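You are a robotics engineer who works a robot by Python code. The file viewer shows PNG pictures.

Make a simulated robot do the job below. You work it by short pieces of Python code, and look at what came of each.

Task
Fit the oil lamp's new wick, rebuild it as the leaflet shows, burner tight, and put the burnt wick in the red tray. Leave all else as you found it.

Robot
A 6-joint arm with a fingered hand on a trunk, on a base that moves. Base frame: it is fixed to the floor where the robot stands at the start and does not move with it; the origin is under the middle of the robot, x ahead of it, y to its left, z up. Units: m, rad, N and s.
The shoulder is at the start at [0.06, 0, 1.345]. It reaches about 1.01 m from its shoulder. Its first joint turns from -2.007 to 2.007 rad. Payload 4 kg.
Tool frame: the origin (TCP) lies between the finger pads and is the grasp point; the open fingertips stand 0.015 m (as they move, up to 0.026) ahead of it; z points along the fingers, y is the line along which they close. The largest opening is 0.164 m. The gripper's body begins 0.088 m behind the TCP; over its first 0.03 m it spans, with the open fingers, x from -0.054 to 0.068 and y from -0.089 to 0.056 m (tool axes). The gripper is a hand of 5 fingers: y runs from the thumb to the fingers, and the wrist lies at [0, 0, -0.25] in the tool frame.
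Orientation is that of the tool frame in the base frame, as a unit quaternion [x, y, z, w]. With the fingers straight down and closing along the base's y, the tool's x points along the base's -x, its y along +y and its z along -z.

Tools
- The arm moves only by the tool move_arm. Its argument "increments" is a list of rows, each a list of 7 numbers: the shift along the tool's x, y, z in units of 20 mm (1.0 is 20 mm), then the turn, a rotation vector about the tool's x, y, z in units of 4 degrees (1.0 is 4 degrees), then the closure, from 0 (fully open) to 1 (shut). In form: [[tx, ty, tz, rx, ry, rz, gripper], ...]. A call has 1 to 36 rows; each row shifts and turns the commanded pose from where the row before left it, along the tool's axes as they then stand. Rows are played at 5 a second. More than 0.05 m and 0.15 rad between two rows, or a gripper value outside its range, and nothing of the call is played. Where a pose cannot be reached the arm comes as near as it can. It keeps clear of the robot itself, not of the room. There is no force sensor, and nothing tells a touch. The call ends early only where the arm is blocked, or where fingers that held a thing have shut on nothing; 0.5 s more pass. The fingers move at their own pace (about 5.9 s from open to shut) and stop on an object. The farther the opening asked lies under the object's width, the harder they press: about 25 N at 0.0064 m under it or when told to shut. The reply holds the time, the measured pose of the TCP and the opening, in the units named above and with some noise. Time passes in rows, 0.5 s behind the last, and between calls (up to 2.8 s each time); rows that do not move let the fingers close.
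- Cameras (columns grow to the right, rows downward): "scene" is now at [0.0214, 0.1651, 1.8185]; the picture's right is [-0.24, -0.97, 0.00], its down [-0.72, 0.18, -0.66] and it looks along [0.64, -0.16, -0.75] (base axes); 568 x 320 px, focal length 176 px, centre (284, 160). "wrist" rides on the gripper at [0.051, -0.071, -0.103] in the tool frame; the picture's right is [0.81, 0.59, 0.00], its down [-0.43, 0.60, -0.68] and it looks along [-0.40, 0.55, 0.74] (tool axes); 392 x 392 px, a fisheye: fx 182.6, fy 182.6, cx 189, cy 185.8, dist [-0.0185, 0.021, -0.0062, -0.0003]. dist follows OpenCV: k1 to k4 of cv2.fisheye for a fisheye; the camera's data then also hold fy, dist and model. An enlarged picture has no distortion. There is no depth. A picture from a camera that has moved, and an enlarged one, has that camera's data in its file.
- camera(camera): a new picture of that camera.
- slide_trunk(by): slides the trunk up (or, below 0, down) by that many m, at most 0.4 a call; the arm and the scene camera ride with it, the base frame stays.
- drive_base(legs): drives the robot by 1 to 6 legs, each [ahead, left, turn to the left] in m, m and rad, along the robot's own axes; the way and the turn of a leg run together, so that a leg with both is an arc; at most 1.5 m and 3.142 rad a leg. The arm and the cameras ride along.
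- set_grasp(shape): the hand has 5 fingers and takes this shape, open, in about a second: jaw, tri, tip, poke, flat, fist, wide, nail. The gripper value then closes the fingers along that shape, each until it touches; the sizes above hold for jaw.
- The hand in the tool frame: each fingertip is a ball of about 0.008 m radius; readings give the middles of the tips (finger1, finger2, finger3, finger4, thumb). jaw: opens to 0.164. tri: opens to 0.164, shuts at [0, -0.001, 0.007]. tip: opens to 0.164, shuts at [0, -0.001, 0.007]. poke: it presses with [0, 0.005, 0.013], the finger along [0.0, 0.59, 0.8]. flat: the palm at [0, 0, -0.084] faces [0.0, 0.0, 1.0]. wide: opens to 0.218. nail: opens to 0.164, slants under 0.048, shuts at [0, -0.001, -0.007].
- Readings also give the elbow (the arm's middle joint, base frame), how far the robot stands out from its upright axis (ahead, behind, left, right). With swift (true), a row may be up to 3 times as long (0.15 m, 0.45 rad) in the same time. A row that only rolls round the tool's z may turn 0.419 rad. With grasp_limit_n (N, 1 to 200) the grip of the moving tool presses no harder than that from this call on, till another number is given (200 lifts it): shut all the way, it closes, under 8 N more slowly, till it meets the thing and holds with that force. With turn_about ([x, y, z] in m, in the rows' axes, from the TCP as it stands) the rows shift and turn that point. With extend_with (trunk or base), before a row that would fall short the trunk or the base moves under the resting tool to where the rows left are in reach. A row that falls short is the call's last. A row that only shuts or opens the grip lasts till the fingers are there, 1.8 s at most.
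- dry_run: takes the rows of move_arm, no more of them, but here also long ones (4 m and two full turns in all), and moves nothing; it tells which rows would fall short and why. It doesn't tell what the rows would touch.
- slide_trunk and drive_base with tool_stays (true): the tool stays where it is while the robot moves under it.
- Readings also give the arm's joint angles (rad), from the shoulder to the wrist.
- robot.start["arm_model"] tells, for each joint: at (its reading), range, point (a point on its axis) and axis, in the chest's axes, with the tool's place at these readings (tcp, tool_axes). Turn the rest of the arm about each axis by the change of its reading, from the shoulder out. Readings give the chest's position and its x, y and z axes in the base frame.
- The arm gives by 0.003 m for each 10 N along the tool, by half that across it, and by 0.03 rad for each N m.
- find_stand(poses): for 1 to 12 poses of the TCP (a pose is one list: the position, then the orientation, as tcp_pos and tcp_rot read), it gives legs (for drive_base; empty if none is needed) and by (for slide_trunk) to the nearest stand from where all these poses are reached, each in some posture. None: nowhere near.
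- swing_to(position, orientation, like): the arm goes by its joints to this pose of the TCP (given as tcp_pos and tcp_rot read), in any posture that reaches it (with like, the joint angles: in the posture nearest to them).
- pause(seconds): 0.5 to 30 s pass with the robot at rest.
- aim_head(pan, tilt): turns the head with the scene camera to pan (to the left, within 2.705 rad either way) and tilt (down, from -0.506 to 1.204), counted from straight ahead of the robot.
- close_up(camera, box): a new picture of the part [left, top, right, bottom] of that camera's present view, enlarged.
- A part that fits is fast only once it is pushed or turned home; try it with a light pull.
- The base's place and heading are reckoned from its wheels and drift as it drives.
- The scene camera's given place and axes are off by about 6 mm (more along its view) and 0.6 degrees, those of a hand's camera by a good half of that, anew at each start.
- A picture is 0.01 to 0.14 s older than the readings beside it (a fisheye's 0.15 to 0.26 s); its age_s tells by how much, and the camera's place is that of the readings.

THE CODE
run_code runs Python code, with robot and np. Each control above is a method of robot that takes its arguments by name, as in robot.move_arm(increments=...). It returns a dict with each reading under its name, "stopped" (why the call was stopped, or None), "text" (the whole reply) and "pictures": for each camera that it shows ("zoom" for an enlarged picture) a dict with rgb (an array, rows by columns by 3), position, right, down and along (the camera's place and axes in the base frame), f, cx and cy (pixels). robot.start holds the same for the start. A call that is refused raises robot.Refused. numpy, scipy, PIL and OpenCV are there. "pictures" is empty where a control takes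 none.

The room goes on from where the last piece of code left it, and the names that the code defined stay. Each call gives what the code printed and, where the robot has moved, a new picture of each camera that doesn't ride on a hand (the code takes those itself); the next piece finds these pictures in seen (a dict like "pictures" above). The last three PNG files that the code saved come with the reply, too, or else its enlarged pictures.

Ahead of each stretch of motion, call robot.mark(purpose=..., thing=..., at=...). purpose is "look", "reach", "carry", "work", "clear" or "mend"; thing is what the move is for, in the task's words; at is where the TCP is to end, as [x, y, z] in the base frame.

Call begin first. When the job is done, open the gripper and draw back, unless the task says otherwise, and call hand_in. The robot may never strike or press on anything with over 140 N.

Request:
begin()

```text
The code runs in /workdir/runs/start0.
time: 0.0
tcp_pos: [0.3867, -0.3082, 1.1707]
tcp_rot: [0.0, 1.0, 0.0, 0.0]
grip_width: 0.164
shape: jaw
fingertips: [[0.0849, -0.028, 0.0063], [0.0532, 0.0732, 0.0069], [-0.0531, 0.0727, 0.0067], [-0.0849, -0.0283, 0.0068], [0.0001, -0.0901, 0.0072]]
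joint angles: [0.757, 0.271, 0.0, 2.073, 0.0, 0.798, -2.328]
elbow: [0.1576, -0.0907, 1.6772]
trunk travel left (down, up): [-0.873, 0.117]
robot x, y, heading: [-0.0019, 0.0047, -0.002]
stands out: [0.483, 0.308, 0.308, 0.407]
chest position: [-0.0006, -0.0002, 1.3451]
chest axes: [[1.0, 0.0, -0.0008], [0.0, 1.0, 0.0002], [0.0008, -0.0002, 1.0]]
head pan, tilt: [-0.246, 0.843]
at 0 s; pictures: scene
```

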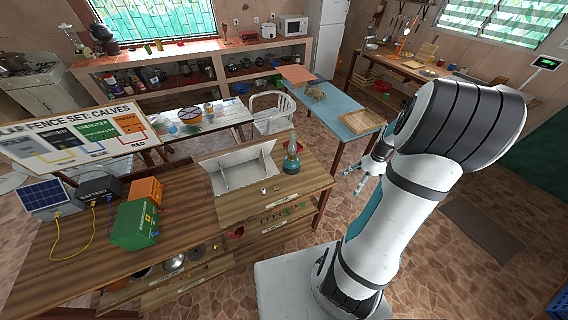

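```python
print(robot.start.keys())
print(robot.start['arm_model'])
from PIL import Image
def save(p,name,scale=1):
    im=Image.fromarray(p['rgb'].astype(np.uint8))
    if scale!=1: im=im.resize((int(im.width*scale),int(im.height*scale)),Image.LANCZOS)
    im.save(name)
r=robot.close_up(camera='scene',box=[185,115,345,235])
p=r['pictures']['zoom']; print({k:v for k,v in p.items() if k!='rgb'},p['rgb'].shape)
save(p,'a.png')
r=robot.close_up(camera='scene',box=[255,120,335,200])
p=r['pictures']['zoom']; save(p,'b.png')
r=robot.camera(camera='wrist'); p=r['pictures']['wrist']; save(p,'c.png',2)
print({k:v for k,v in p.items() if k!='rgb'})
```

```text
dict_keys(['stopped', 'text', 'time', 'tcp_pos', 'tcp_rot', 'grip_width', 'shape', 'fingertips', 'joint angles', 'elbow', 'trunk travel left (down, up)', 'robot x, y, heading', 'stands out', 'chest position', 'chest axes', 'head pan, tilt', 'pictures', 'arm_model'])
{'at': [0.75695, 0.27018, 0.0, 2.0738, -0.00017, 0.79762, -2.32757], 'range': [[-1.95477, 1.95477], [-0.31416, 2.70526], [0.0, 0.0], [0.03491, 2.56563], [-2.86234, 2.86234], [-1.41372, 1.41372], [-3.00197, 3.00197]], 'point': [[0.059, 0.0003, -0.0996], [0.059, 0.0003, 0.0004], [0.0794, -0.0191, 0.1024], [0.1544, -0.0901, 0.33], [0.2416, -0.1723, 0.2677], [0.3847, -0.3075, 0.0758], [0.3848, -0.3075, 0.0058]], 'axis': [[0.0008, -0.0002, -1.0], [0.6867, 0.727, 0.0004], [0.0, 0.0, 0.0], [0.6867, 0.727, 0.0004], [0.5209, -0.4916, -0.6978], [0.6866, 0.727, 0.0003], [0.0007, -0.0003, -1.0]], 'slides': [False, False, False, False, False, False, False], 'tcp': [0.3849, -0.3076, -0.1742], 'tool_axes': [[-1.0, 0.0, -0.0007], [0.0, 1.0, -0.0003], [0.0007, -0.0003, -1.0]]}
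{'position': array([0.0214, 0.1651, 1.8185]), 'right': array([-0.2435, -0.9699,  0.    ]), 'down': array([-0.7247,  0.182 , -0.6646]), 'along': array([ 0.6446, -0.1618, -0.7472]), 'f': 470.0, 'cx': 334.7, 'cy': 120.0, 'age_s': 0.046} (320, 568, 3)
{'position': array([ 0.335 , -0.3789,  1.272 ]), 'right': array([-0.8094,  0.5872,  0.0025]), 'down': array([0.4333, 0.5945, 0.6773]), 'along': array([ 0.3963,  0.5494, -0.7357]), 'f': 182.6, 'cx': 189.0, 'cy': 185.8, 'fy': 182.6, 'dist': array([-0.0185,  0.021 , -0.0062, -0.0003]), 'model': 'fisheye', 'age_s': 0.182}
at 0 s; pictures: a.png, b.png, c.png
```

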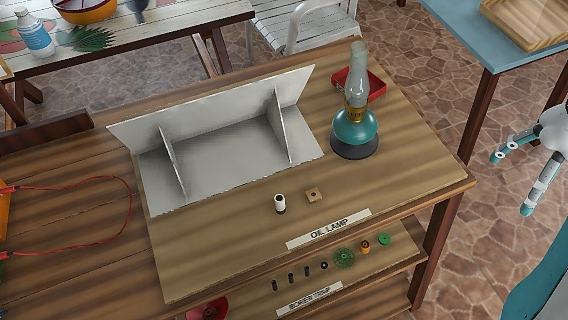

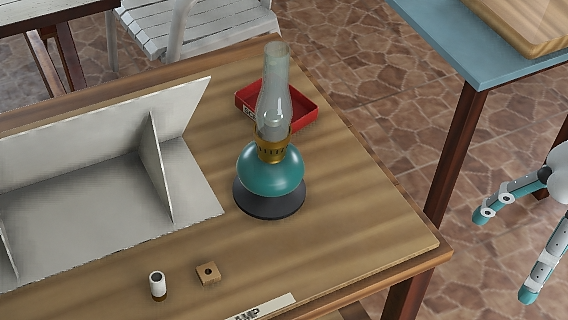

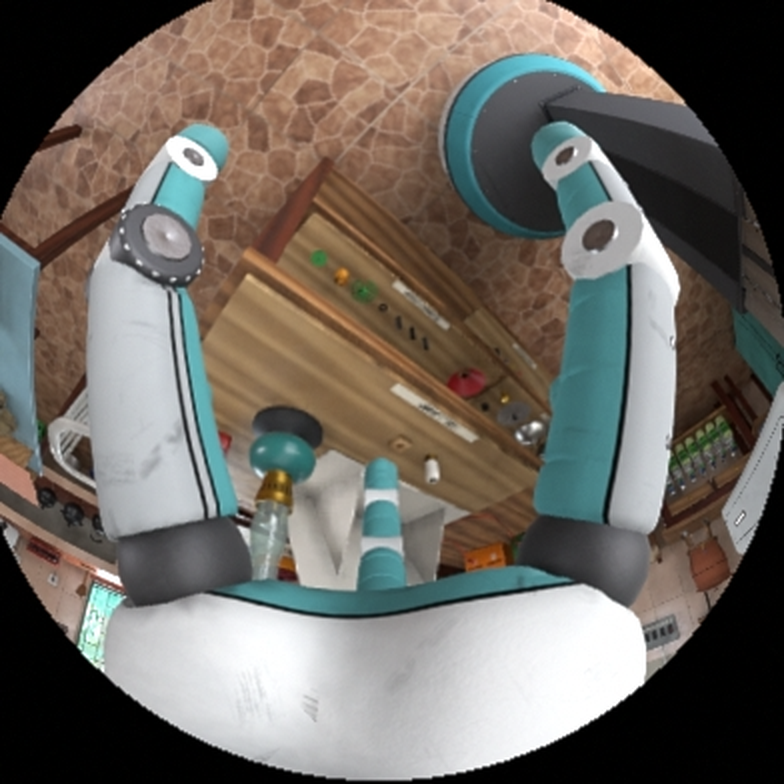

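```python
def zoom(box,name,cam='scene',scale=2):
    r=robot.close_up(camera=cam,box=box); p=r['pictures']['zoom']; save(p,name,scale); return p
z1=zoom([195,135,290,200],'a.png')
z2=zoom([250,125,335,180],'b.png')
z3=zoom([240,170,320,215],'c.png')
for z in (z1,z2,z3): print(z['f'],z['cx'],z['cy'],z['rgb'].shape)
```

```text
867.8 488.3 123.1 (320, 568, 3)
1025.5 234.5 203.6 (320, 568, 3)
1251.5 312.4 -70.8 (320, 568, 3)
at 0 s; pictures: a.png, b.png, c.png
```

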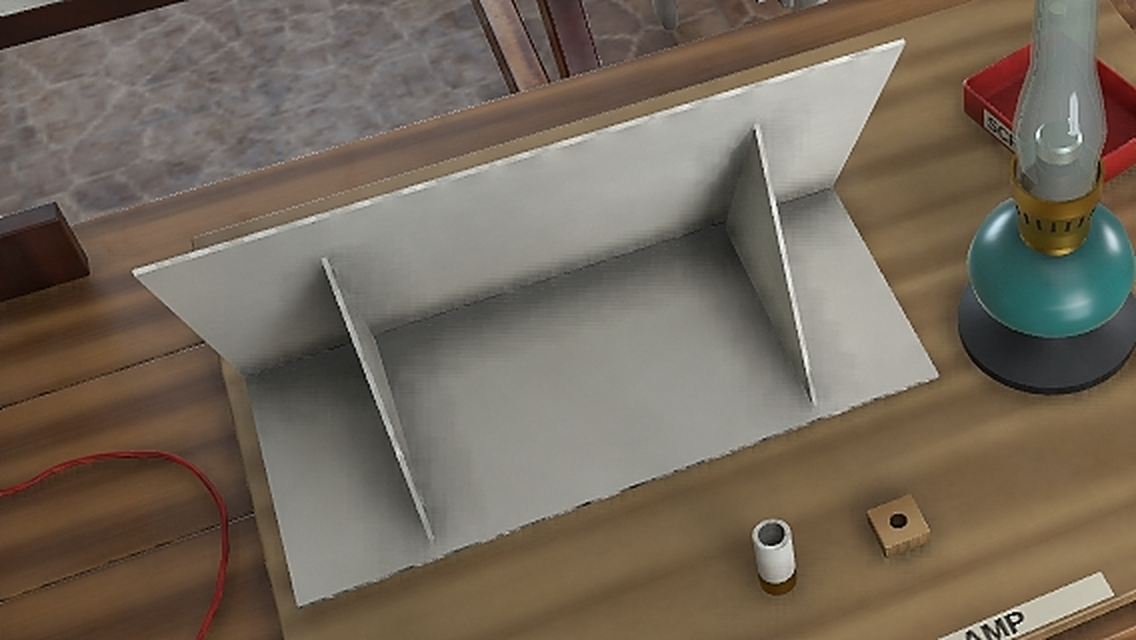

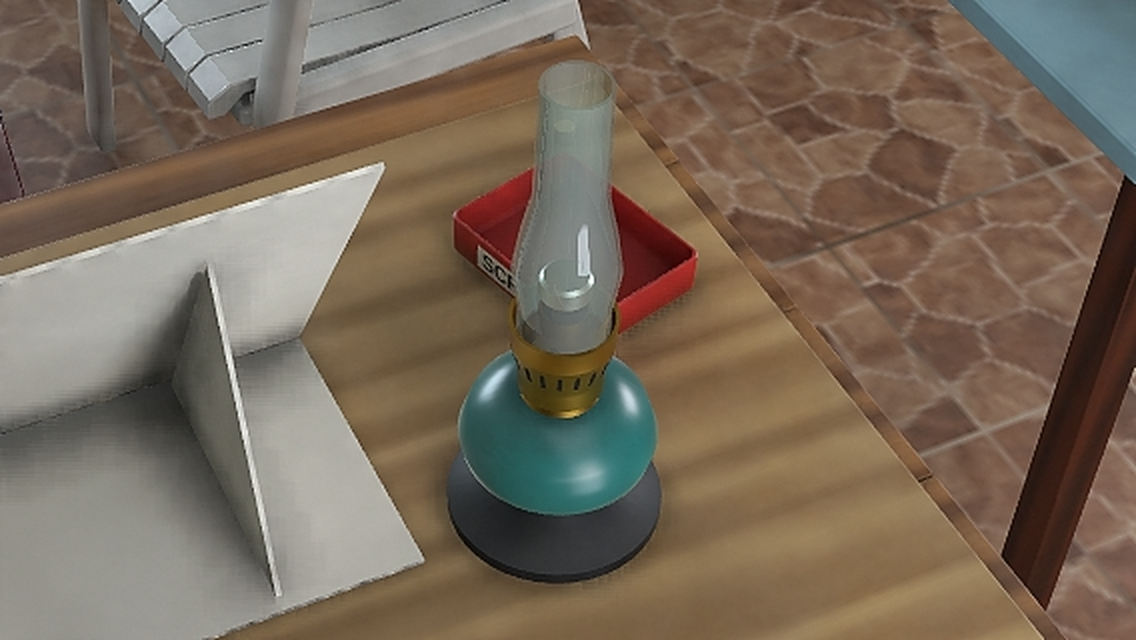

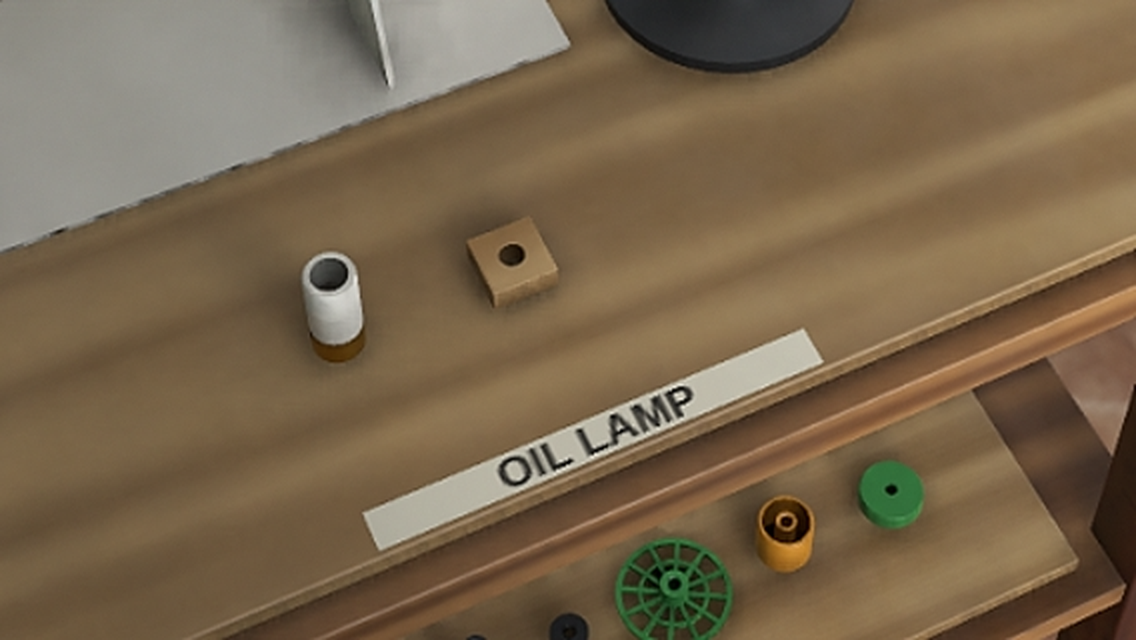

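```python
w1=zoom([100,170,260,320],'a.png','wrist')
w2=zoom([110,190,180,300],'b.png','wrist')
print({k:v for k,v in w1.items() if k!='rgb'},w1['rgb'].shape)
print({k:v for k,v in w2.items() if k!='rgb'})
s0=robot.camera(camera='scene')['pictures']['scene']; save(s0,'c.png',3)
```

```text
{'position': array([ 0.335 , -0.3789,  1.272 ]), 'right': array([-0.8094,  0.5872,  0.0025]), 'down': array([0.4333, 0.5945, 0.6773]), 'along': array([ 0.3963,  0.5494, -0.7357]), 'f': 328.4, 'cx': 222.1, 'cy': 43.7, 'age_s': 0.182} (392, 392, 3)
{'position': array([ 0.335 , -0.3789,  1.272 ]), 'right': array([-0.8094,  0.5872,  0.0025]), 'down': array([0.4333, 0.5945, 0.6773]), 'along': array([ 0.3963,  0.5494, -0.7357]), 'f': 512.2, 'cx': 348.2, 'cy': -11.9, 'age_s': 0.182}
at 0 s; pictures: a.png, b.png, c.png
```

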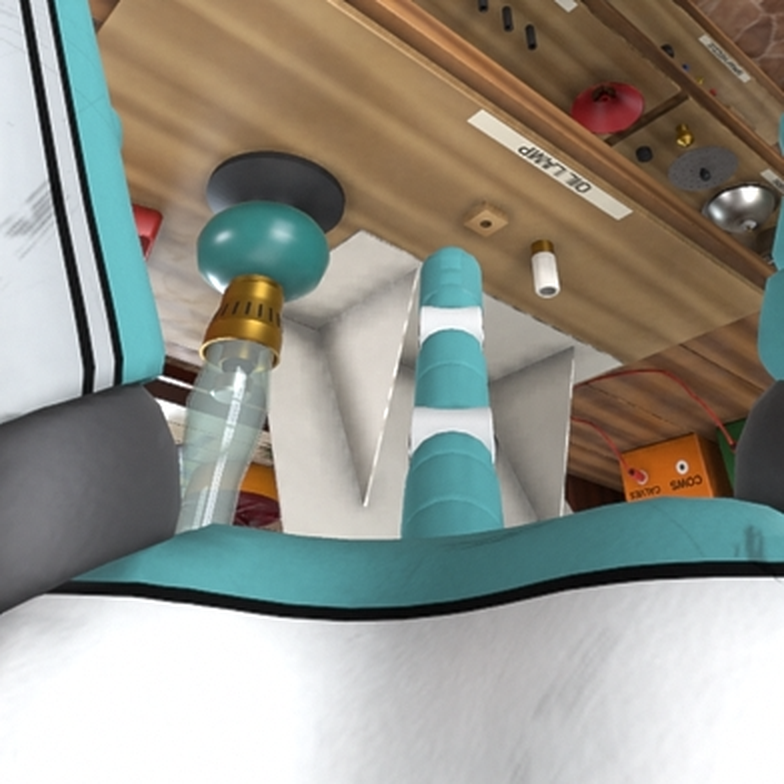

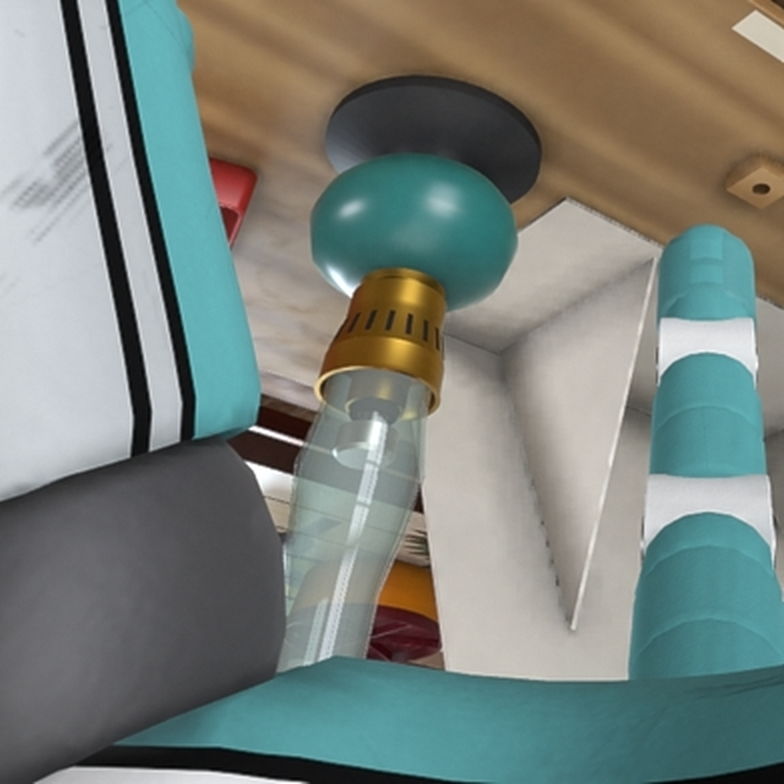

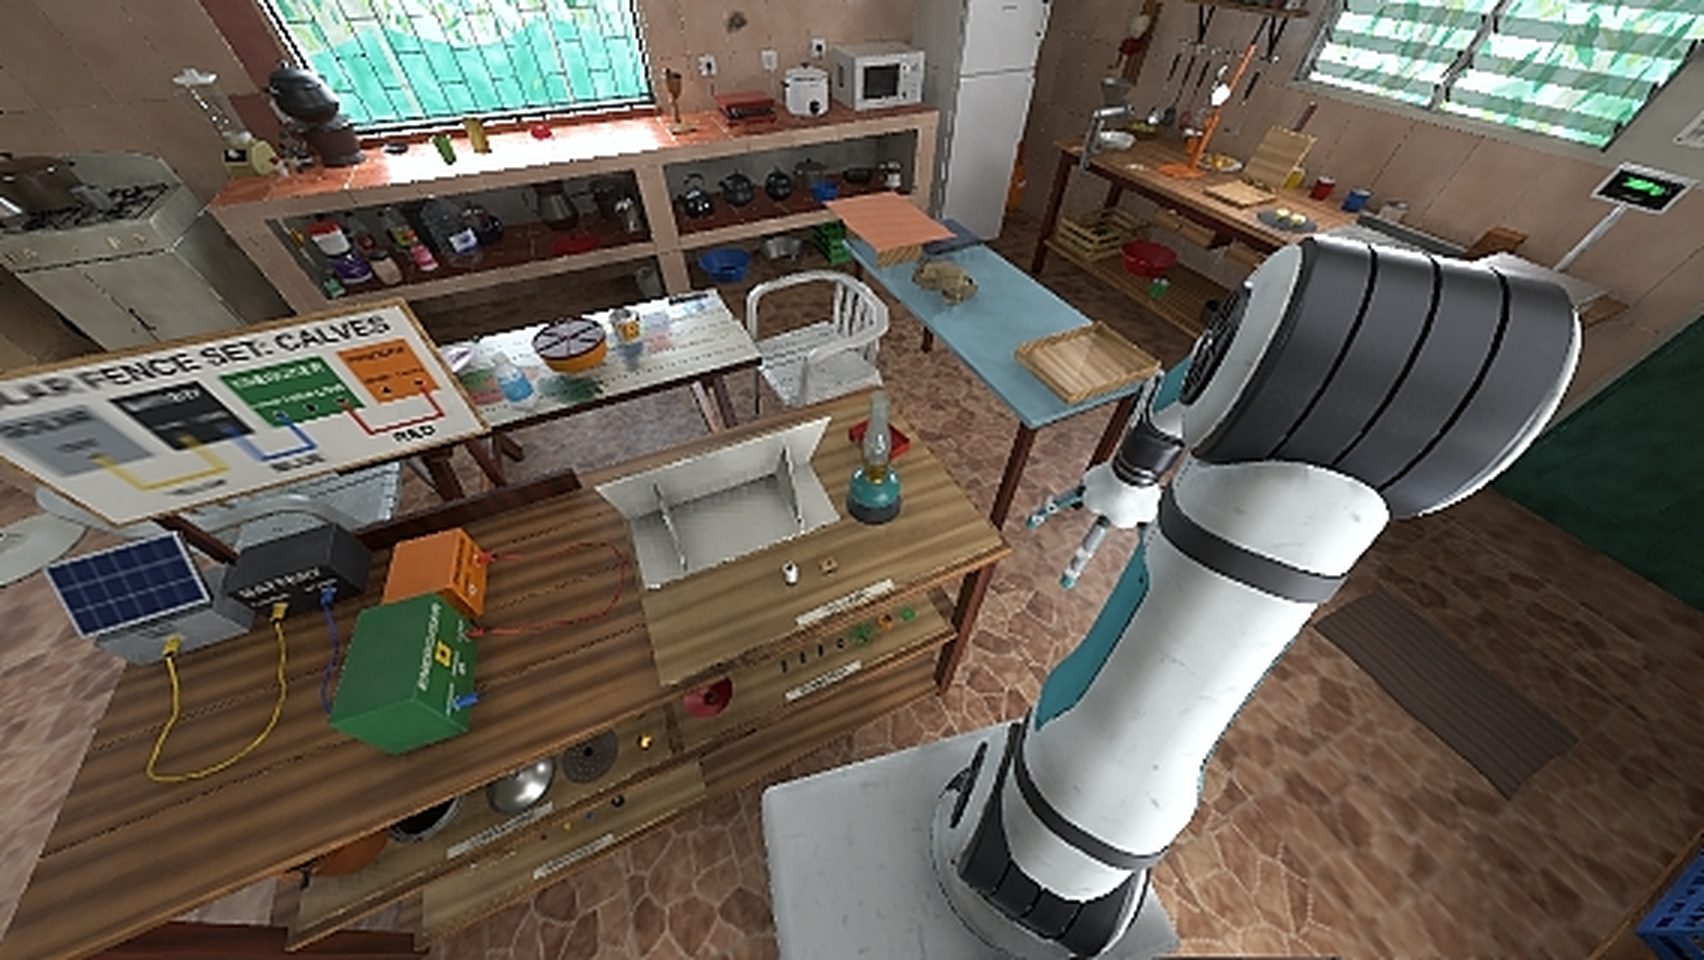

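```python
def ray(p,u,v,s=2):
    u=(u+0.5)/s-0.5; v=(v+0.5)/s-0.5
    x=(u-p['cx'])/p['f']; y=(v-p['cy'])/p.get('fy',p['f'])
    if p.get('model')=='fisheye':
        import cv2
        td=np.hypot(x,y); k=p['dist']; t=td
        for i in range(20):
            t=td/(1+k[0]*t**2+k[1]*t**4+k[2]*t**6+k[3]*t**8)
        d=np.sin(t)*(x/td*np.array(p['right'])+y/td*np.array(p['down']))+np.cos(t)*np.array(p['along'])
    else:
        d=x*np.array(p['right'])+y*np.array(p['down'])+np.array(p['along'])
    return np.array(p['position']),d/np.linalg.norm(d)
def tri(*rays):
    A=np.zeros((3,3));b=np.zeros(3)
    for o,d in rays:
        M=np.eye(3)-np.outer(d,d);A+=M;b+=M@o
    x=np.linalg.solve(A,b)
    return x.round(4),[round(float(np.linalg.norm(np.cross(x-o,d))),4) for o,d in rays]
def onz(r,z):
    o,d=r; return (o+d*(z-o[2])/d[2]).round(4)
def proj(p,X,s=2):
    X=np.atleast_2d(X)-p['position']
    x=X@p['right'];y=X@p['down'];z=X@p['along']
    if p.get('model')=='fisheye':
        rr=np.hypot(x,y);t=np.arctan2(rr,z);k=p['dist'];td=t*(1+k[0]*t**2+k[1]*t**4+k[2]*t**6+k[3]*t**8)
        u=p['cx']+p['f']*td*x/rr;v=p['cy']+p['f']*td*y/rr
    else:
        u=p['cx']+p['f']*x/z;v=p['cy']+p['f']*y/z
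    return np.stack([(u+0.5)*s-0.5,(v+0.5)*s-0.5],-1)
print('holder hole',tri(ray(z3,511,254),ray(w1,486,223)))
print('wick top',tri(ray(z3,329,273),ray(w1,548,291)))
print('label c',tri(ray(z3,822,361),ray(w1,480,110)),tri(ray(z3,805,329),ray(w1,468,121)),tri(ray(z3,380,549),ray(w1,633,211)),tri(ray(z3,363,513),ray(w1,620,219)))
print('stand corner',tri(ray(z1,938,376),ray(w1,361,230)))
print('gusset top',tri(ray(z1,756,126),ray(w1,367,505)))
print('spreader',tri(ray(z2,566,280),ray(w2,363,452)))
```

```text
holder hole (array([0.6089, 0.0688, 0.895 ]), [0.0007, 0.0007])
wick top (array([0.5916, 0.1477, 0.9363]), [0.0005, 0.0005])
label c (array([ 0.5347, -0.0497,  0.8806]), [0.0017, 0.0017]) (array([ 0.5495, -0.0466,  0.883 ]), [0.0012, 0.0012]) (array([0.4913, 0.1485, 0.8853]), [0.0002, 0.0002]) (array([0.5074, 0.1523, 0.886 ]), [0.0007, 0.0007])
stand corner (array([0.7222, 0.0165, 0.8848]), [0.0018, 0.0018])
gusset top (array([0.7724, 0.1119, 1.0958]), [0.0019, 0.0019])
spreader (array([ 0.7501, -0.0705,  1.0649]), [0.0035, 0.0035])
at 0 s; pictures: none, as the robot has not moved
```

```python
Z=0.883
for n,(u,v) in dict(nearL=(298,606),nearR=(938,376),foldL=(247,376),foldR=(833,188),gusL=(432,541),gusR=(813,403),gusRb=(727,224)).items(): print(n,onz(ray(z1,u,v),Z))
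for zz in (1.1,1.15,1.2,1.25):
    print(zz,onz(ray(z1,134,271),zz),onz(ray(z1,904,40),zz))
for n,(u,v) in dict(tnr=(1012,548),tfr=(878,390),tnl=(300,862),tfl=(580,470),matnl=(663,684)).items(): print(n,onz(ray(s0,u,v,3),Z-0.005))
print('lamp foot',onz(ray(z2,555,580),Z),onz(ray(z2,447,500),Z),onz(ray(z2,661,500),Z))
print('tray',[onz(ray(z2,u,v),Z+0.03) for u,v in [(454,212),(696,252),(560,152)]])
for n,(u,v) in dict(benchleg=(942,692),blueleg=(985,570),blueleg2=(1078,500),blueleg3=(925,350),mat=(1315,628)).items(): print(n,onz(ray(s0,u,v,3),0))
for zz in (0.72,0.78):
  for n,(u,v) in dict(b1=(1030,425),b2=(1165,375),b3=(845,245),w1=(762,358),w2=(715,290),w3=(490,425)).items(): print(n,zz,onz(ray(s0,u,v,3),zz))
```

```text
nearL [0.6451 0.4351 0.883 ]
nearR [0.7213 0.0167 0.883 ]
foldL [0.8352 0.4701 0.883 ]
foldR [0.9112 0.0522 0.883 ]
gusL [0.6722 0.354  0.883 ]
gusR [0.7196 0.1028 0.883 ]
gusRb [0.8944 0.1342 0.883 ]
1.1 [0.7363 0.4613 1.1   ] [0.8185 0.0117 1.1   ]
1.15 [0.6866 0.4407 1.15  ] [0.7631 0.0224 1.15  ]
1.2 [0.6368 0.4201 1.2   ] [0.7076 0.0331 1.2   ]
1.25 [0.5871 0.3995 1.25  ] [0.6521 0.0437 1.25  ]
tnr [ 0.5639 -0.3217  0.878 ]
tfr [ 1.1476 -0.19    0.878 ]
tnl [0.3107 0.9195 0.878 ]
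tfl [1.0286 0.5948 0.878 ]
matnl [0.4473 0.4058 0.878 ]
lamp foot [ 0.6896 -0.0527  0.883 ] [ 0.7613 -0.007   0.883 ] [ 0.7308 -0.1288  0.883 ]
tray [array([ 0.969 , -0.0625,  0.913 ]), array([ 0.8957, -0.2023,  0.913 ]), array([ 1.0085, -0.1447,  0.913 ])]
benchleg [ 0.5864 -0.2883  0.    ]
blueleg [ 0.9992 -0.625   0.    ]
blueleg2 [ 1.2359 -1.1742  0.    ]
blueleg3 [ 2.4903 -0.8928  0.    ]
mat [ 0.4711 -1.7051  0.    ]
b1 0.72 [ 1.0599 -0.6556  0.72  ]
b2 0.72 [ 1.1775 -1.2132  0.72  ]
b3 0.72 [ 2.3899 -0.3915  0.72  ]
w1 0.72 [1.6063 0.0961 0.72  ]
w2 0.72 [2.1219 0.2204 0.72  ]
w3 0.72 [1.4634 0.9516 0.72  ]
b1 0.78 [ 1.0031 -0.6108  0.78  ]
b2 0.78 [ 1.1144 -1.138   0.78  ]
b3 0.78 [ 2.2605 -0.3611  0.78  ]
w1 0.78 [1.5197 0.0998 0.78  ]
w2 0.78 [2.0072 0.2174 0.78  ]
w3 0.78 [1.3846 0.9087 0.78  ]
at 0 s; pictures: none, as the robot has not moved
```

```python
from scipy.spatial.transform import Rotation as Rot, Slerp
from scipy.optimize import least_squares
import cv2
AM=robot.start['arm_model']
def fk(q,all=False):
    T=np.eye(4); pts=[]
    for i in range(7):
        a=np.array(AM['axis'][i]);p=np.array(AM['point'][i])
        pts.append((T@np.r_[p,1])[:3])
        if np.linalg.norm(a)<0.5: continue
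        R=Rot.from_rotvec(a/np.linalg.norm(a)*(q[i]-AM['at'][i])).as_matrix()
        M=np.eye(4);M[:3,:3]=R;M[:3,3]=p-R@p;T=T@M
    P=(T@np.r_[AM['tcp'],1])[:3];R=T[:3,:3]@np.array(AM['tool_axes']).T
    return (P,R,pts) if all else (P,R)
idx=[0,1,3,4,5,6]
def ik(P,R,q0,chest=(0,0,1.345),head=0):
    Rc=Rot.from_euler('z',head).as_matrix()
    Pl=Rc.T@(np.array(P)-chest);Rl=Rc.T@R
    lo=np.array(AM['range'])[idx,0];hi=np.array(AM['range'])[idx,1]
    def f(x):
        q=np.zeros(7);q[idx]=x;p,r=fk(q)
        return np.r_[p-Pl,0.3*Rot.from_matrix(r@Rl.T).as_rotvec()]
    s=least_squares(f,np.clip(np.array(q0)[idx],lo+1e-3,hi-1e-3),bounds=(lo,hi))
    q=np.zeros(7);q[idx]=s.x
    return q.round(3),round(float(np.linalg.norm(s.fun)),4)
R0=np.diag([-1.,1,-1])
def Rd(yaw): return Rot.from_euler('z',yaw,degrees=True).as_matrix()@R0
for ch in [(0.11,0.02,1.345),(0.13,0.03,1.345),(0.13,0.03,1.42)]:
    print(ch)
    for n,P in dict(look=(0.86,0.18,1.23),chim=(0.748,-0.068,1.28),burner=(0.748,-0.068,1.0),wick=(0.59,0.148,0.92),tray=(0.93,-0.13,0.93),put=(0.6,-0.2,0.9)).items():
        print(n,ik(P,Rd(-230),[0,0.8,0,1.2,0,1.1,2.5],ch))
wa=zoom([120,40,300,220],'a.png','wrist')
za=zoom([130,200,330,320],'b.png')
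zb=zoom([262,127,322,177],'c.png',scale=3)
```

```text
(0.11, 0.02, 1.345)
look (array([-0.227,  0.929,  0.   ,  0.852,  0.   ,  1.362,  2.67 ]), 0.0)
chim (array([0.151, 0.473, 0.   , 1.473, 0.   , 1.196, 2.292]), 0.0)
burner (array([0.151, 0.891, 0.   , 1.563, 0.   , 0.689, 2.292]), 0.0)
wick (array([-2.950e-01,  8.540e-01,  0.000e+00,  2.010e+00,  2.000e-03,
        2.780e-01,  2.736e+00]), 0.0)
tray (array([0.195, 1.676, 0.   , 0.206, 0.   , 1.209, 2.248]), 0.025)
put (array([ 0.473,  0.956,  0.   ,  1.841, -0.   ,  0.345,  1.971]), 0.0)
(0.13, 0.03, 1.345)
look (array([-0.219,  0.837,  0.   ,  1.011,  0.   ,  1.294,  2.663]), 0.0)
chim (array([0.174, 0.423, 0.   , 1.548, 0.   , 1.172, 2.269]), 0.0)
burner (array([0.174, 0.855, 0.   , 1.636, 0.   , 0.651, 2.269]), 0.0)
wick (array([-2.860e-01,  8.320e-01,  0.000e+00,  2.078e+00,  2.000e-03,
        2.330e-01,  2.727e+00]), 0.0)
tray (array([0.213, 1.678, 0.   , 0.206, 0.   , 1.234, 2.23 ]), 0.0116)
put (array([ 5.110e-01,  9.410e-01,  0.000e+00,  1.884e+00, -1.000e-03,
        3.170e-01,  1.933e+00]), 0.0)
(0.13, 0.03, 1.42)
look (array([-0.219,  0.907,  0.   ,  1.079,  0.   ,  1.156,  2.663]), 0.0)
chim (array([0.174, 0.503, 0.   , 1.626, 0.   , 1.013, 2.269]), 0.0)
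burner (array([0.174, 1.019, 0.   , 1.566, 0.   , 0.557, 2.269]), 0.0)
wick (array([-0.286,  1.041,  0.   ,  1.964,  0.003,  0.137,  2.726]), 0.0)
tray (array([0.213, 1.775, 0.   , 0.206, 0.   , 1.107, 2.23 ]), 0.027)
put (array([ 5.110e-01,  1.138e+00,  0.000e+00,  1.762e+00, -1.000e-03,
        2.420e-01,  1.933e+00]), 0.0)
at 0 s; pictures: a.png, b.png, c.png
```

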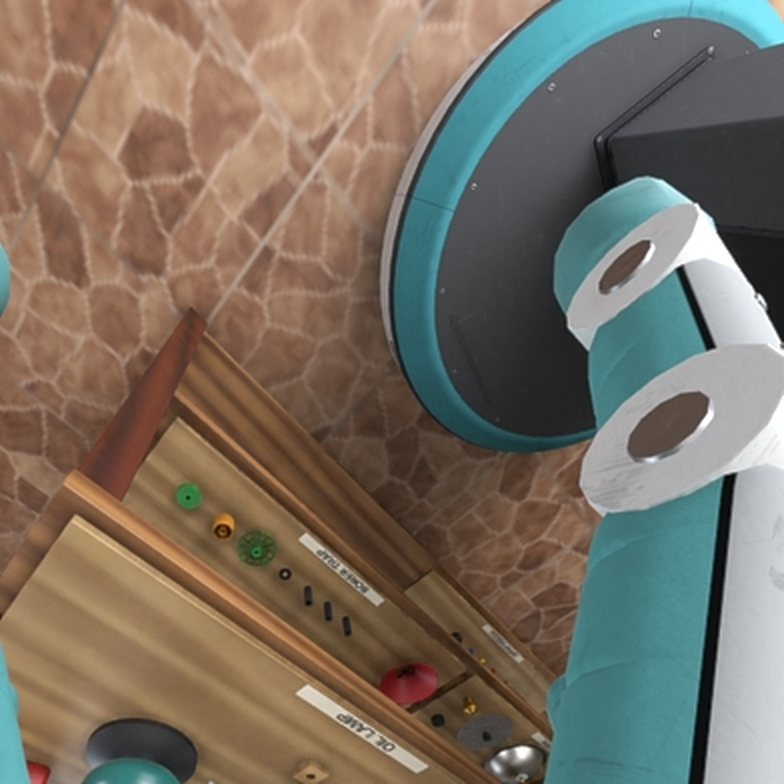

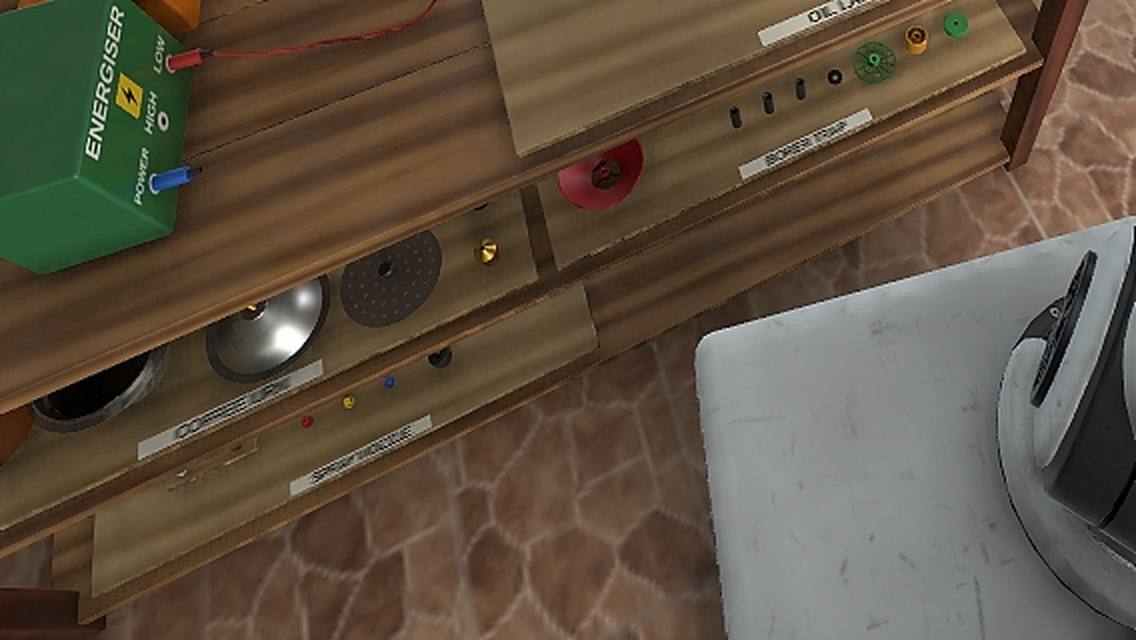

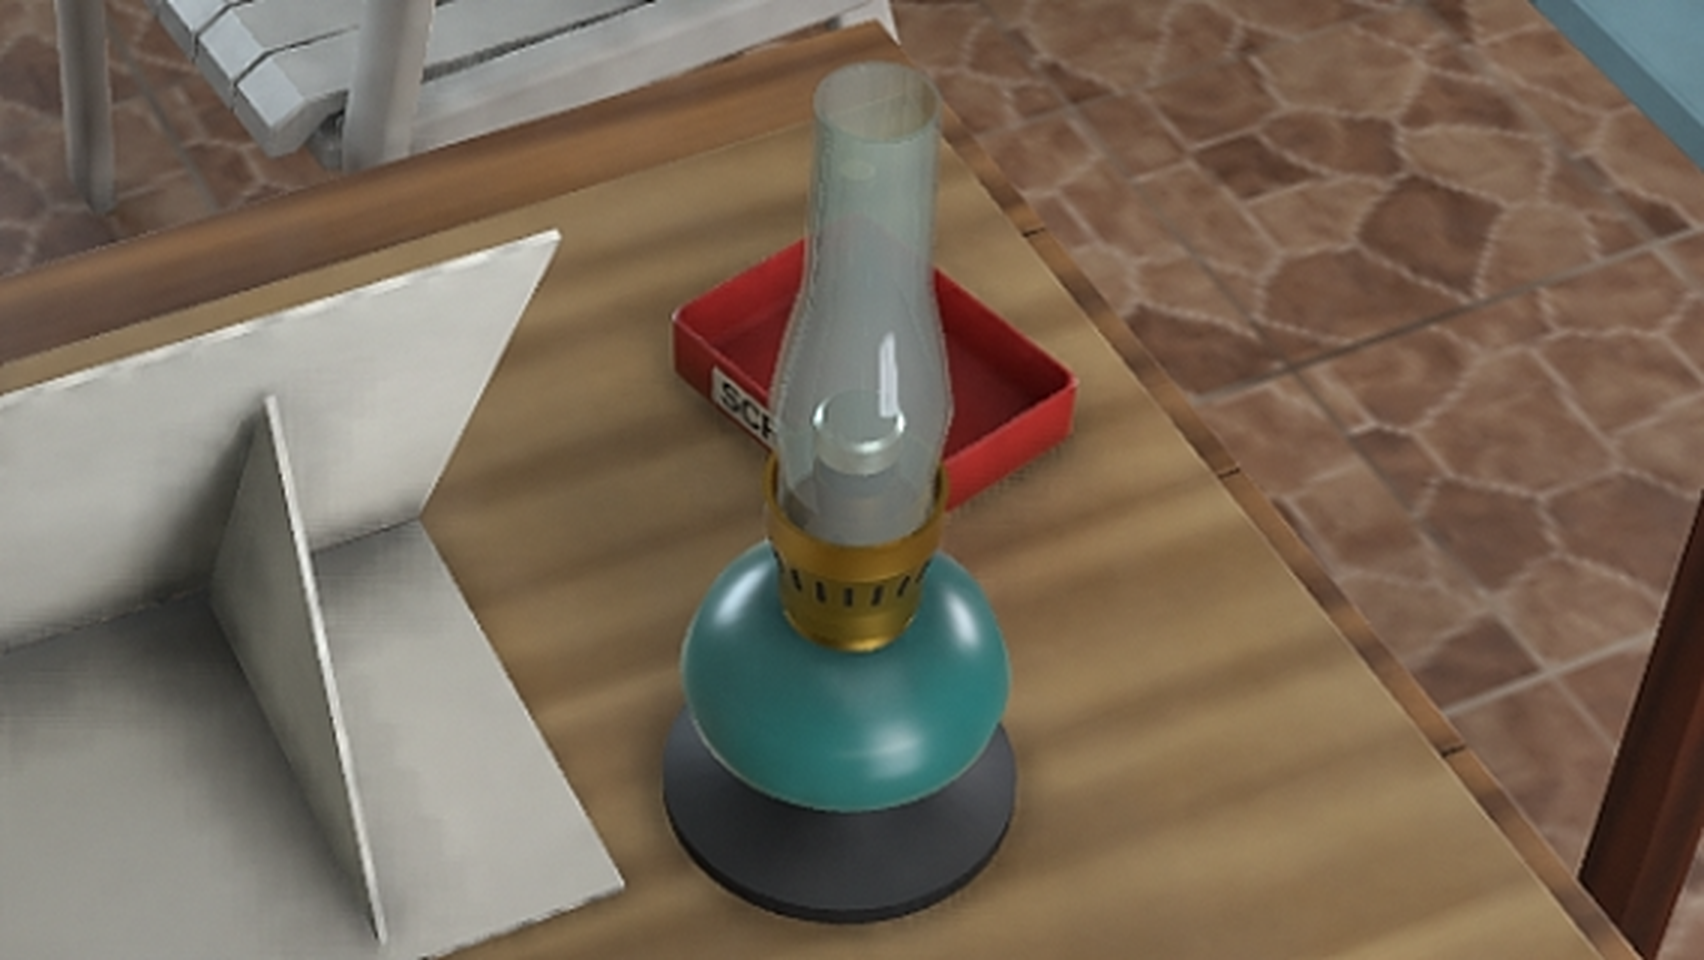

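```python
def fitcirc(obs,x0,fix={}):
    # obs: list of (pic,scale,[(u,v)..]); horizontal circle x,y,z,r
    free=[i for i in range(4) if i not in fix]
    def full(x):
        y=np.array(x0,float)
        for k,v in fix.items(): y[k]=v
        y[free]=x;return y
    def f(x):
        c=full(x);res=[]
        for p,s,pts in obs:
            for u,v in pts:
                o,d=ray(p,u,v,s);X=o+d*(c[2]-o[2])/d[2]
                res.append(np.hypot(X[0]-c[0],X[1]-c[1])-c[3])
        return res
    s=least_squares(f,np.array(x0,float)[free]);return full(s.x).round(4),round(float(np.abs(s.fun).max()),4)
print('foot',fitcirc([(zb,3,[(663,785),(1016,785),(842,910),(730,878),(960,872),(690,708),(1003,722)]),(w2,2,[(328,130),(420,81),(541,155),(519,198),(337,172)])],[0.748,-0.068,0.89,0.06]))
print('rim',fitcirc([(zb,3,[(765,485),(949,485),(857,547),(795,530),(920,530)]),(w2,2,[(315,388),(441,398),(380,366)])],[0.748,-0.068,1.03,0.028]))
for n,(u,v,w) in dict(top=(877,103,124),spr=(859,420,92),rim=(857,484,184),neck=(848,605,132),font=(846,665,328),bulge=(862,400,176)).items():
    o,d=ray(zb,u,v,3);t=(0.746-o[0])/d[0];X=o+t*d;print(n,X.round(4),'dia',w/3/zb['f']*((X-o)@zb['along']))
print('edge',tri(ray(za,1007,163),ray(wa,205,332)),tri(ray(za,1040,58),ray(wa,177,396)),tri(ray(za,597,347),ray(wa,434,570)))
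w0=robot.camera(camera='wrist')['pictures']['wrist']
mask=np.zeros((784,784),np.uint8);cv2.circle(mask,(378,372),395,255,-1)
for poly in ([(185,120),(232,130),(190,290),(245,515),(262,580),(355,605),(358,460),(400,455),(410,605),(520,570),(535,510),(562,270),(530,130),(580,118),(650,220),(685,290),(660,560),(784,600),(784,784),(0,784),(0,620),(115,600),(85,270),(115,210)],):
    cv2.fillPoly(mask,[np.array(poly)],0)
CAMP=np.array([0.051,-0.071,-0.103])
Rt0=Rot.from_quat(robot.start['tcp_rot']).as_matrix()
CAMA={k:Rt0.T@w0[k] for k in('right','down','along')}
def wcam(P,R):
    p=dict(w0);p['position']=P+R@CAMP
    for k in CAMA:p[k]=R@CAMA[k]
    return p
PB=np.array([[0.835,0.470,0.883],[0.911,0.052,0.883],[0.687,0.441,1.15],[0.763,0.022,1.15]])
g=np.array([PB[0]+a*(PB[1]-PB[0])+b*(PB[2]-PB[0]) for a in np.linspace(0.02,.98,12) for b in np.linspace(0.02,.98,9)])
nrm=np.cross(PB[2]-PB[0],PB[1]-PB[0]);nrm/=np.linalg.norm(nrm);nrm*=np.sign(nrm[2]);print(nrm)
def score(q,ch):
    P,R=fk(q);P=P+ch
    c=wcam(P,R);uv=proj(c,g).round().astype(int)
    ok=(uv>=0).all(1)&(uv<784).all(1);uv=uv.clip(0,783);vis=ok&(mask[uv[:,1],uv[:,0]]>0)
    d=c['position']-g;cs=(d@nrm)/np.linalg.norm(d,axis=1)
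    return vis.mean(),cs.min(),cs.mean(),P,R
rng=np.random.default_rng(0);ch=np.array([0.12,0.03,1.345]);best=[]
for i in range(25000):
    q=np.array([rng.uniform(-0.5,0.3),rng.uniform(0.6,1.3),0,rng.uniform(0.3,1.2),rng.uniform(-1,1),rng.uniform(0.9,1.37),rng.uniform(-2.95,-2.3) if i%2 else rng.uniform(0,2.9)])
    v,c0,c1,P,R=score(q,ch)
    if P[2]>1.27 and v>0.93: best.append((v+c1*0.5,v,c0,c1,q.round(2),P.round(3),R[:,2].round(2)))
best.sort(key=lambda b:-b[0])
for b in [b for b in best if b[4][6]<0][:5]+[b for b in best if b[4][6]>0][:3]+[b for b in best if 1.5>b[4][6]>0][:3]:print(np.round(b[1:4],2),*b[4:])
```

```text
foot (array([ 0.7511, -0.0698,  0.89  ,  0.0636]), 0.0042)
rim (array([ 0.7495, -0.0699,  1.0397,  0.0313]), 0.0032)
top [ 0.746  -0.0694  1.1938] dia 0.03560493019924308
spr [ 0.746  -0.0687  1.0662] dia 0.029006830792575263
rim [ 0.746  -0.0691  1.0372] dia 0.05919578138696956
neck [ 0.746  -0.068   0.9794] dia 0.04414218938481237
font [ 0.746  -0.0683  0.9488] dia 0.11190720032508386
bulge [ 0.746  -0.0693  1.0748] dia 0.05516097482269814
edge (array([ 0.5925, -0.2774, -0.0156]), [0.0007, 0.0007]) (array([ 0.5912, -0.2757,  0.4341]), [0.0026, 0.0026]) (array([0.4489, 0.4945, 0.0531]), [0.0052, 0.0052])
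[0.85667532 0.15575915 0.49177889]
[0.98 0.51 0.69] [-0.36  0.83  0.    0.89 -0.33  1.33 -2.87] [0.877 0.21  1.299] [ 0.2  -0.26 -0.94]
[0.99 0.52 0.67] [-0.42  0.78  0.    0.83 -0.49  1.33 -2.86] [0.892 0.228 1.377] [ 0.37 -0.33 -0.87]
[0.99 0.5  0.66] [-0.38  0.74  0.    0.9  -0.28  1.35 -2.89] [0.864 0.234 1.352] [ 0.24 -0.19 -0.95]
[0.99 0.5  0.66] [-0.38  0.69  0.    1.01 -0.43  1.22 -2.86] [0.883 0.204 1.355] [ 0.36 -0.28 -0.89]
[0.96 0.54 0.68] [-0.38  0.85  0.    0.63 -0.49  1.35 -2.92] [0.93  0.207 1.419] [ 0.45 -0.31 -0.84]
[1.   0.55 0.69] [-0.24  0.71  0.    0.77  0.12  1.19  2.53] [0.923 0.242 1.444] [ 0.42  0.22 -0.88]
[0.98 0.56 0.72] [-0.22  0.75  0.    0.89  0.09  1.13  2.64] [0.922 0.217 1.359] [ 0.34  0.16 -0.93]
[0.98 0.57 0.72] [-0.29  0.8   0.    0.74 -0.05  1.23  2.84] [0.924 0.24  1.384] [ 0.36  0.06 -0.93]
[0.98 0.43 0.59] [-0.14  0.68  0.    1.12  0.32  1.36  1.43] [0.815 0.201 1.304] [-0.05  0.31 -0.95]
[0.94 0.48 0.64] [0.06 0.77 0.   1.04 0.95 1.31 1.41] [0.894 0.183 1.365] [ 0.17  0.78 -0.61]
[0.97 0.42 0.57] [0.08 0.64 0.   1.05 0.64 1.37 1.24] [0.863 0.125 1.396] [ 0.16  0.57 -0.81]
at 0 s; pictures: none, as the robot has not moved
```

```python
ST={'r':robot.start,'g':0.0}
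def upd(r,pr=True):
    ST['r']=r
    if pr:
        print('t',r['time'],'stopped',r['stopped'],'tcp',r['tcp_pos'],'w',r['grip_width'],'q',r['joint angles'])
        R=Rot.from_quat(r['tcp_rot']).as_matrix();print(' z',R[:,2].round(3),'yaw',round(yawof(R),1))
    return r
def yawof(R): return float(np.degrees(np.arctan2(-R[0,1],R[1,1])))
def cur():
    r=ST['r'];return np.array(r['tcp_pos'],float),Rot.from_quat(r['tcp_rot']).as_matrix()
def torows(poses,start=None):
    P,R=start if start is not None else cur();rows=[]
    for p,r,g in poses:
        rows.append([float(v) for v in np.r_[R.T@(p-P)/0.02,Rot.from_matrix(R.T@r).as_rotvec()/np.radians(4),np.clip(g,0,1)]]);P,R=p,r
    return rows
from scipy.ndimage import gaussian_filter1d
def path(wps,v=0.04,w=0.13,start=None,g0=None,blend=0.8):
    # wps: (pos,R,grip[,v]); corners are rounded, ends eased
    P,R=start if start is not None else cur();g=ST['g'] if g0 is None else g0
    Ps=[P];Rs=[R];Gs=[g];T=[0]
    for wp in wps:
        p=np.array(wp[0],float);r=Rs[-1] if wp[1] is None else wp[1];gg=Gs[-1] if wp[2] is None else wp[2];vv=wp[3] if len(wp)>3 else v
        T.append(T[-1]+max(np.linalg.norm(p-Ps[-1])/vv,Rot.from_matrix(Rs[-1].T@r).magnitude()/w,abs(gg-Gs[-1])*29.5,0.05));Ps.append(p);Rs.append(r);Gs.append(gg)
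    pad=2*blend;n=int(np.ceil(T[-1]+2*pad));K=20
    t=np.linspace(-pad,T[-1]+pad,n*K+1);tc=t.clip(0,T[-1]);dt=t[1]-t[0]
    X=np.stack([np.interp(tc,T,np.array(Ps)[:,i]) for i in range(3)],1);G=np.interp(tc,T,Gs)
    Q=Slerp(T,Rot.from_matrix(np.array(Rs)))(tc).as_quat()
    for i in range(1,len(Q)):
        if Q[i]@Q[i-1]<0:Q[i]*=-1
    if blend>0:
        X=gaussian_filter1d(X,blend/dt,axis=0,mode='nearest',truncate=2);Q=gaussian_filter1d(Q,blend/dt,axis=0,mode='nearest',truncate=2)
    out=[(X[i],Rot.from_quat(Q[i]).as_matrix(),G[i]) for i in range(K,n*K+1,K)]
    out[-1]=(Ps[-1],Rs[-1],Gs[-1]);return out
def play(poses,start=None,**kw):
    rows=torows(poses,start)
    for i in range(0,len(rows),36):
        r=robot.move_arm(increments=rows[i:i+36],**kw);upd(r);ST['g']=rows[min(i+35,len(rows)-1)][6]
        if r['stopped']: print(r['text']);break
    ST['cmd']=(poses[-1][0].copy(),poses[-1][1].copy())
    P,R=cur();print(' err mm',((P-poses[-1][0])*1000).round(1),'deg',np.degrees(Rot.from_matrix(R@poses[-1][1].T).as_rotvec()).round(2))
    return r
def dry(poses,start=None):
    rows=torows(poses,start);print(len(rows),'rows');print(robot.dry_run(increments=rows[:36])['text'])
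robot.mark(purpose='reach',thing='oil lamp',at=[0.527,-0.288,1.171])
r=upd(robot.drive_base(legs=[[0.14,0.02,0]]));print(r['text'])
ch=np.array(r['chest position'])
Pl,Rl=fk([-0.37,0.81,0,0.92,-0.33,1.32,-2.87]);Pl=Pl+ch;print(Pl,score(np.array([-0.37,0.81,0,0.92,-0.33,1.32,-2.87]),ch)[:3])
P,R=cur();Rm=Slerp([0,1],Rot.from_matrix([R,Rl]))(0.3).as_matrix()
pl=path([((0.61,-0.14,1.295),Rm,0),(Pl,Rl,0)],blend=1.2);dry(pl)
```

```text
t 2.0 stopped None tcp [0.5278, -0.287, 1.1698] w 0.164 q [0.756, 0.271, 0.0, 2.073, -0.002, 0.799, -2.327]
 z [-0.002  0.    -1.   ] yaw -0.0
time: 2.0
tcp_pos: [0.5278, -0.287, 1.1698]
tcp_rot: [0.0, 1.0, 0.0, -0.001]
grip_width: 0.164
shape: jaw
fingertips: [[0.0849, -0.028, 0.0063], [0.0532, 0.0732, 0.0069], [-0.0531, 0.0727, 0.0067], [-0.0849, -0.0283, 0.0068], [0.0001, -0.0901, 0.0072]]
joint angles: [0.756, 0.271, 0.0, 2.073, -0.002, 0.799, -2.327]
elbow: [0.295, -0.0685, 1.6748]
trunk travel left (down, up): [-0.873, 0.117]
robot x, y, heading: [0.1427, 0.02, 0.004]
stands out: [0.484, 0.341, 0.308, 0.407]
chest position: [0.1422, 0.0219, 1.3453]
chest axes: [[1.0, -0.0001, -0.0012], [0.0001, 1.0, 0.0002], [0.0012, -0.0002, 1.0]]
head pan, tilt: [-0.246, 0.843]
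[0.8939857  0.20675242 1.29958017] (np.float64(0.9722222222222222), np.float64(0.5278324883205076), np.float64(0.710983934906912))
22 rows
every row is in reach
fingertips at the last pose, as now bent (base frame): [[0.933, 0.129, 1.323], [0.831, 0.141, 1.298], [0.816, 0.241, 1.267], [0.91, 0.291, 1.275], [0.981, 0.222, 1.309]]
at 2 s; pictures: scene
```

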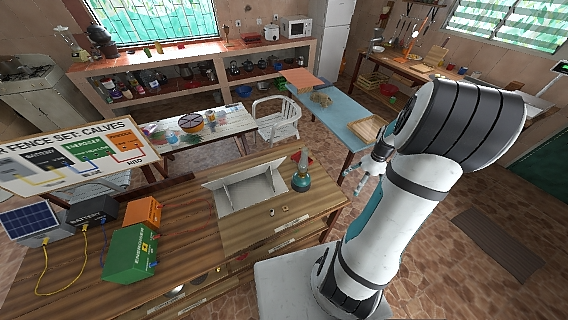

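```python
A1=zoom([270,143,335,197],'a.png',scale=3)
A2=zoom([250,175,340,228],'b.png',scale=3)
wf=robot.camera(camera='wrist')['pictures']['wrist']
print(proj(wf,[[0.749,-0.069,0.883],[0.749,-0.069,1.07]],1))
A3=zoom([120,160,230,300],'c.png','wrist',3)
```

```text
[[172.56296843 194.39225557]
 [168.18456912 249.62990964]]
at 2 s; pictures: a.png, b.png, c.png
```

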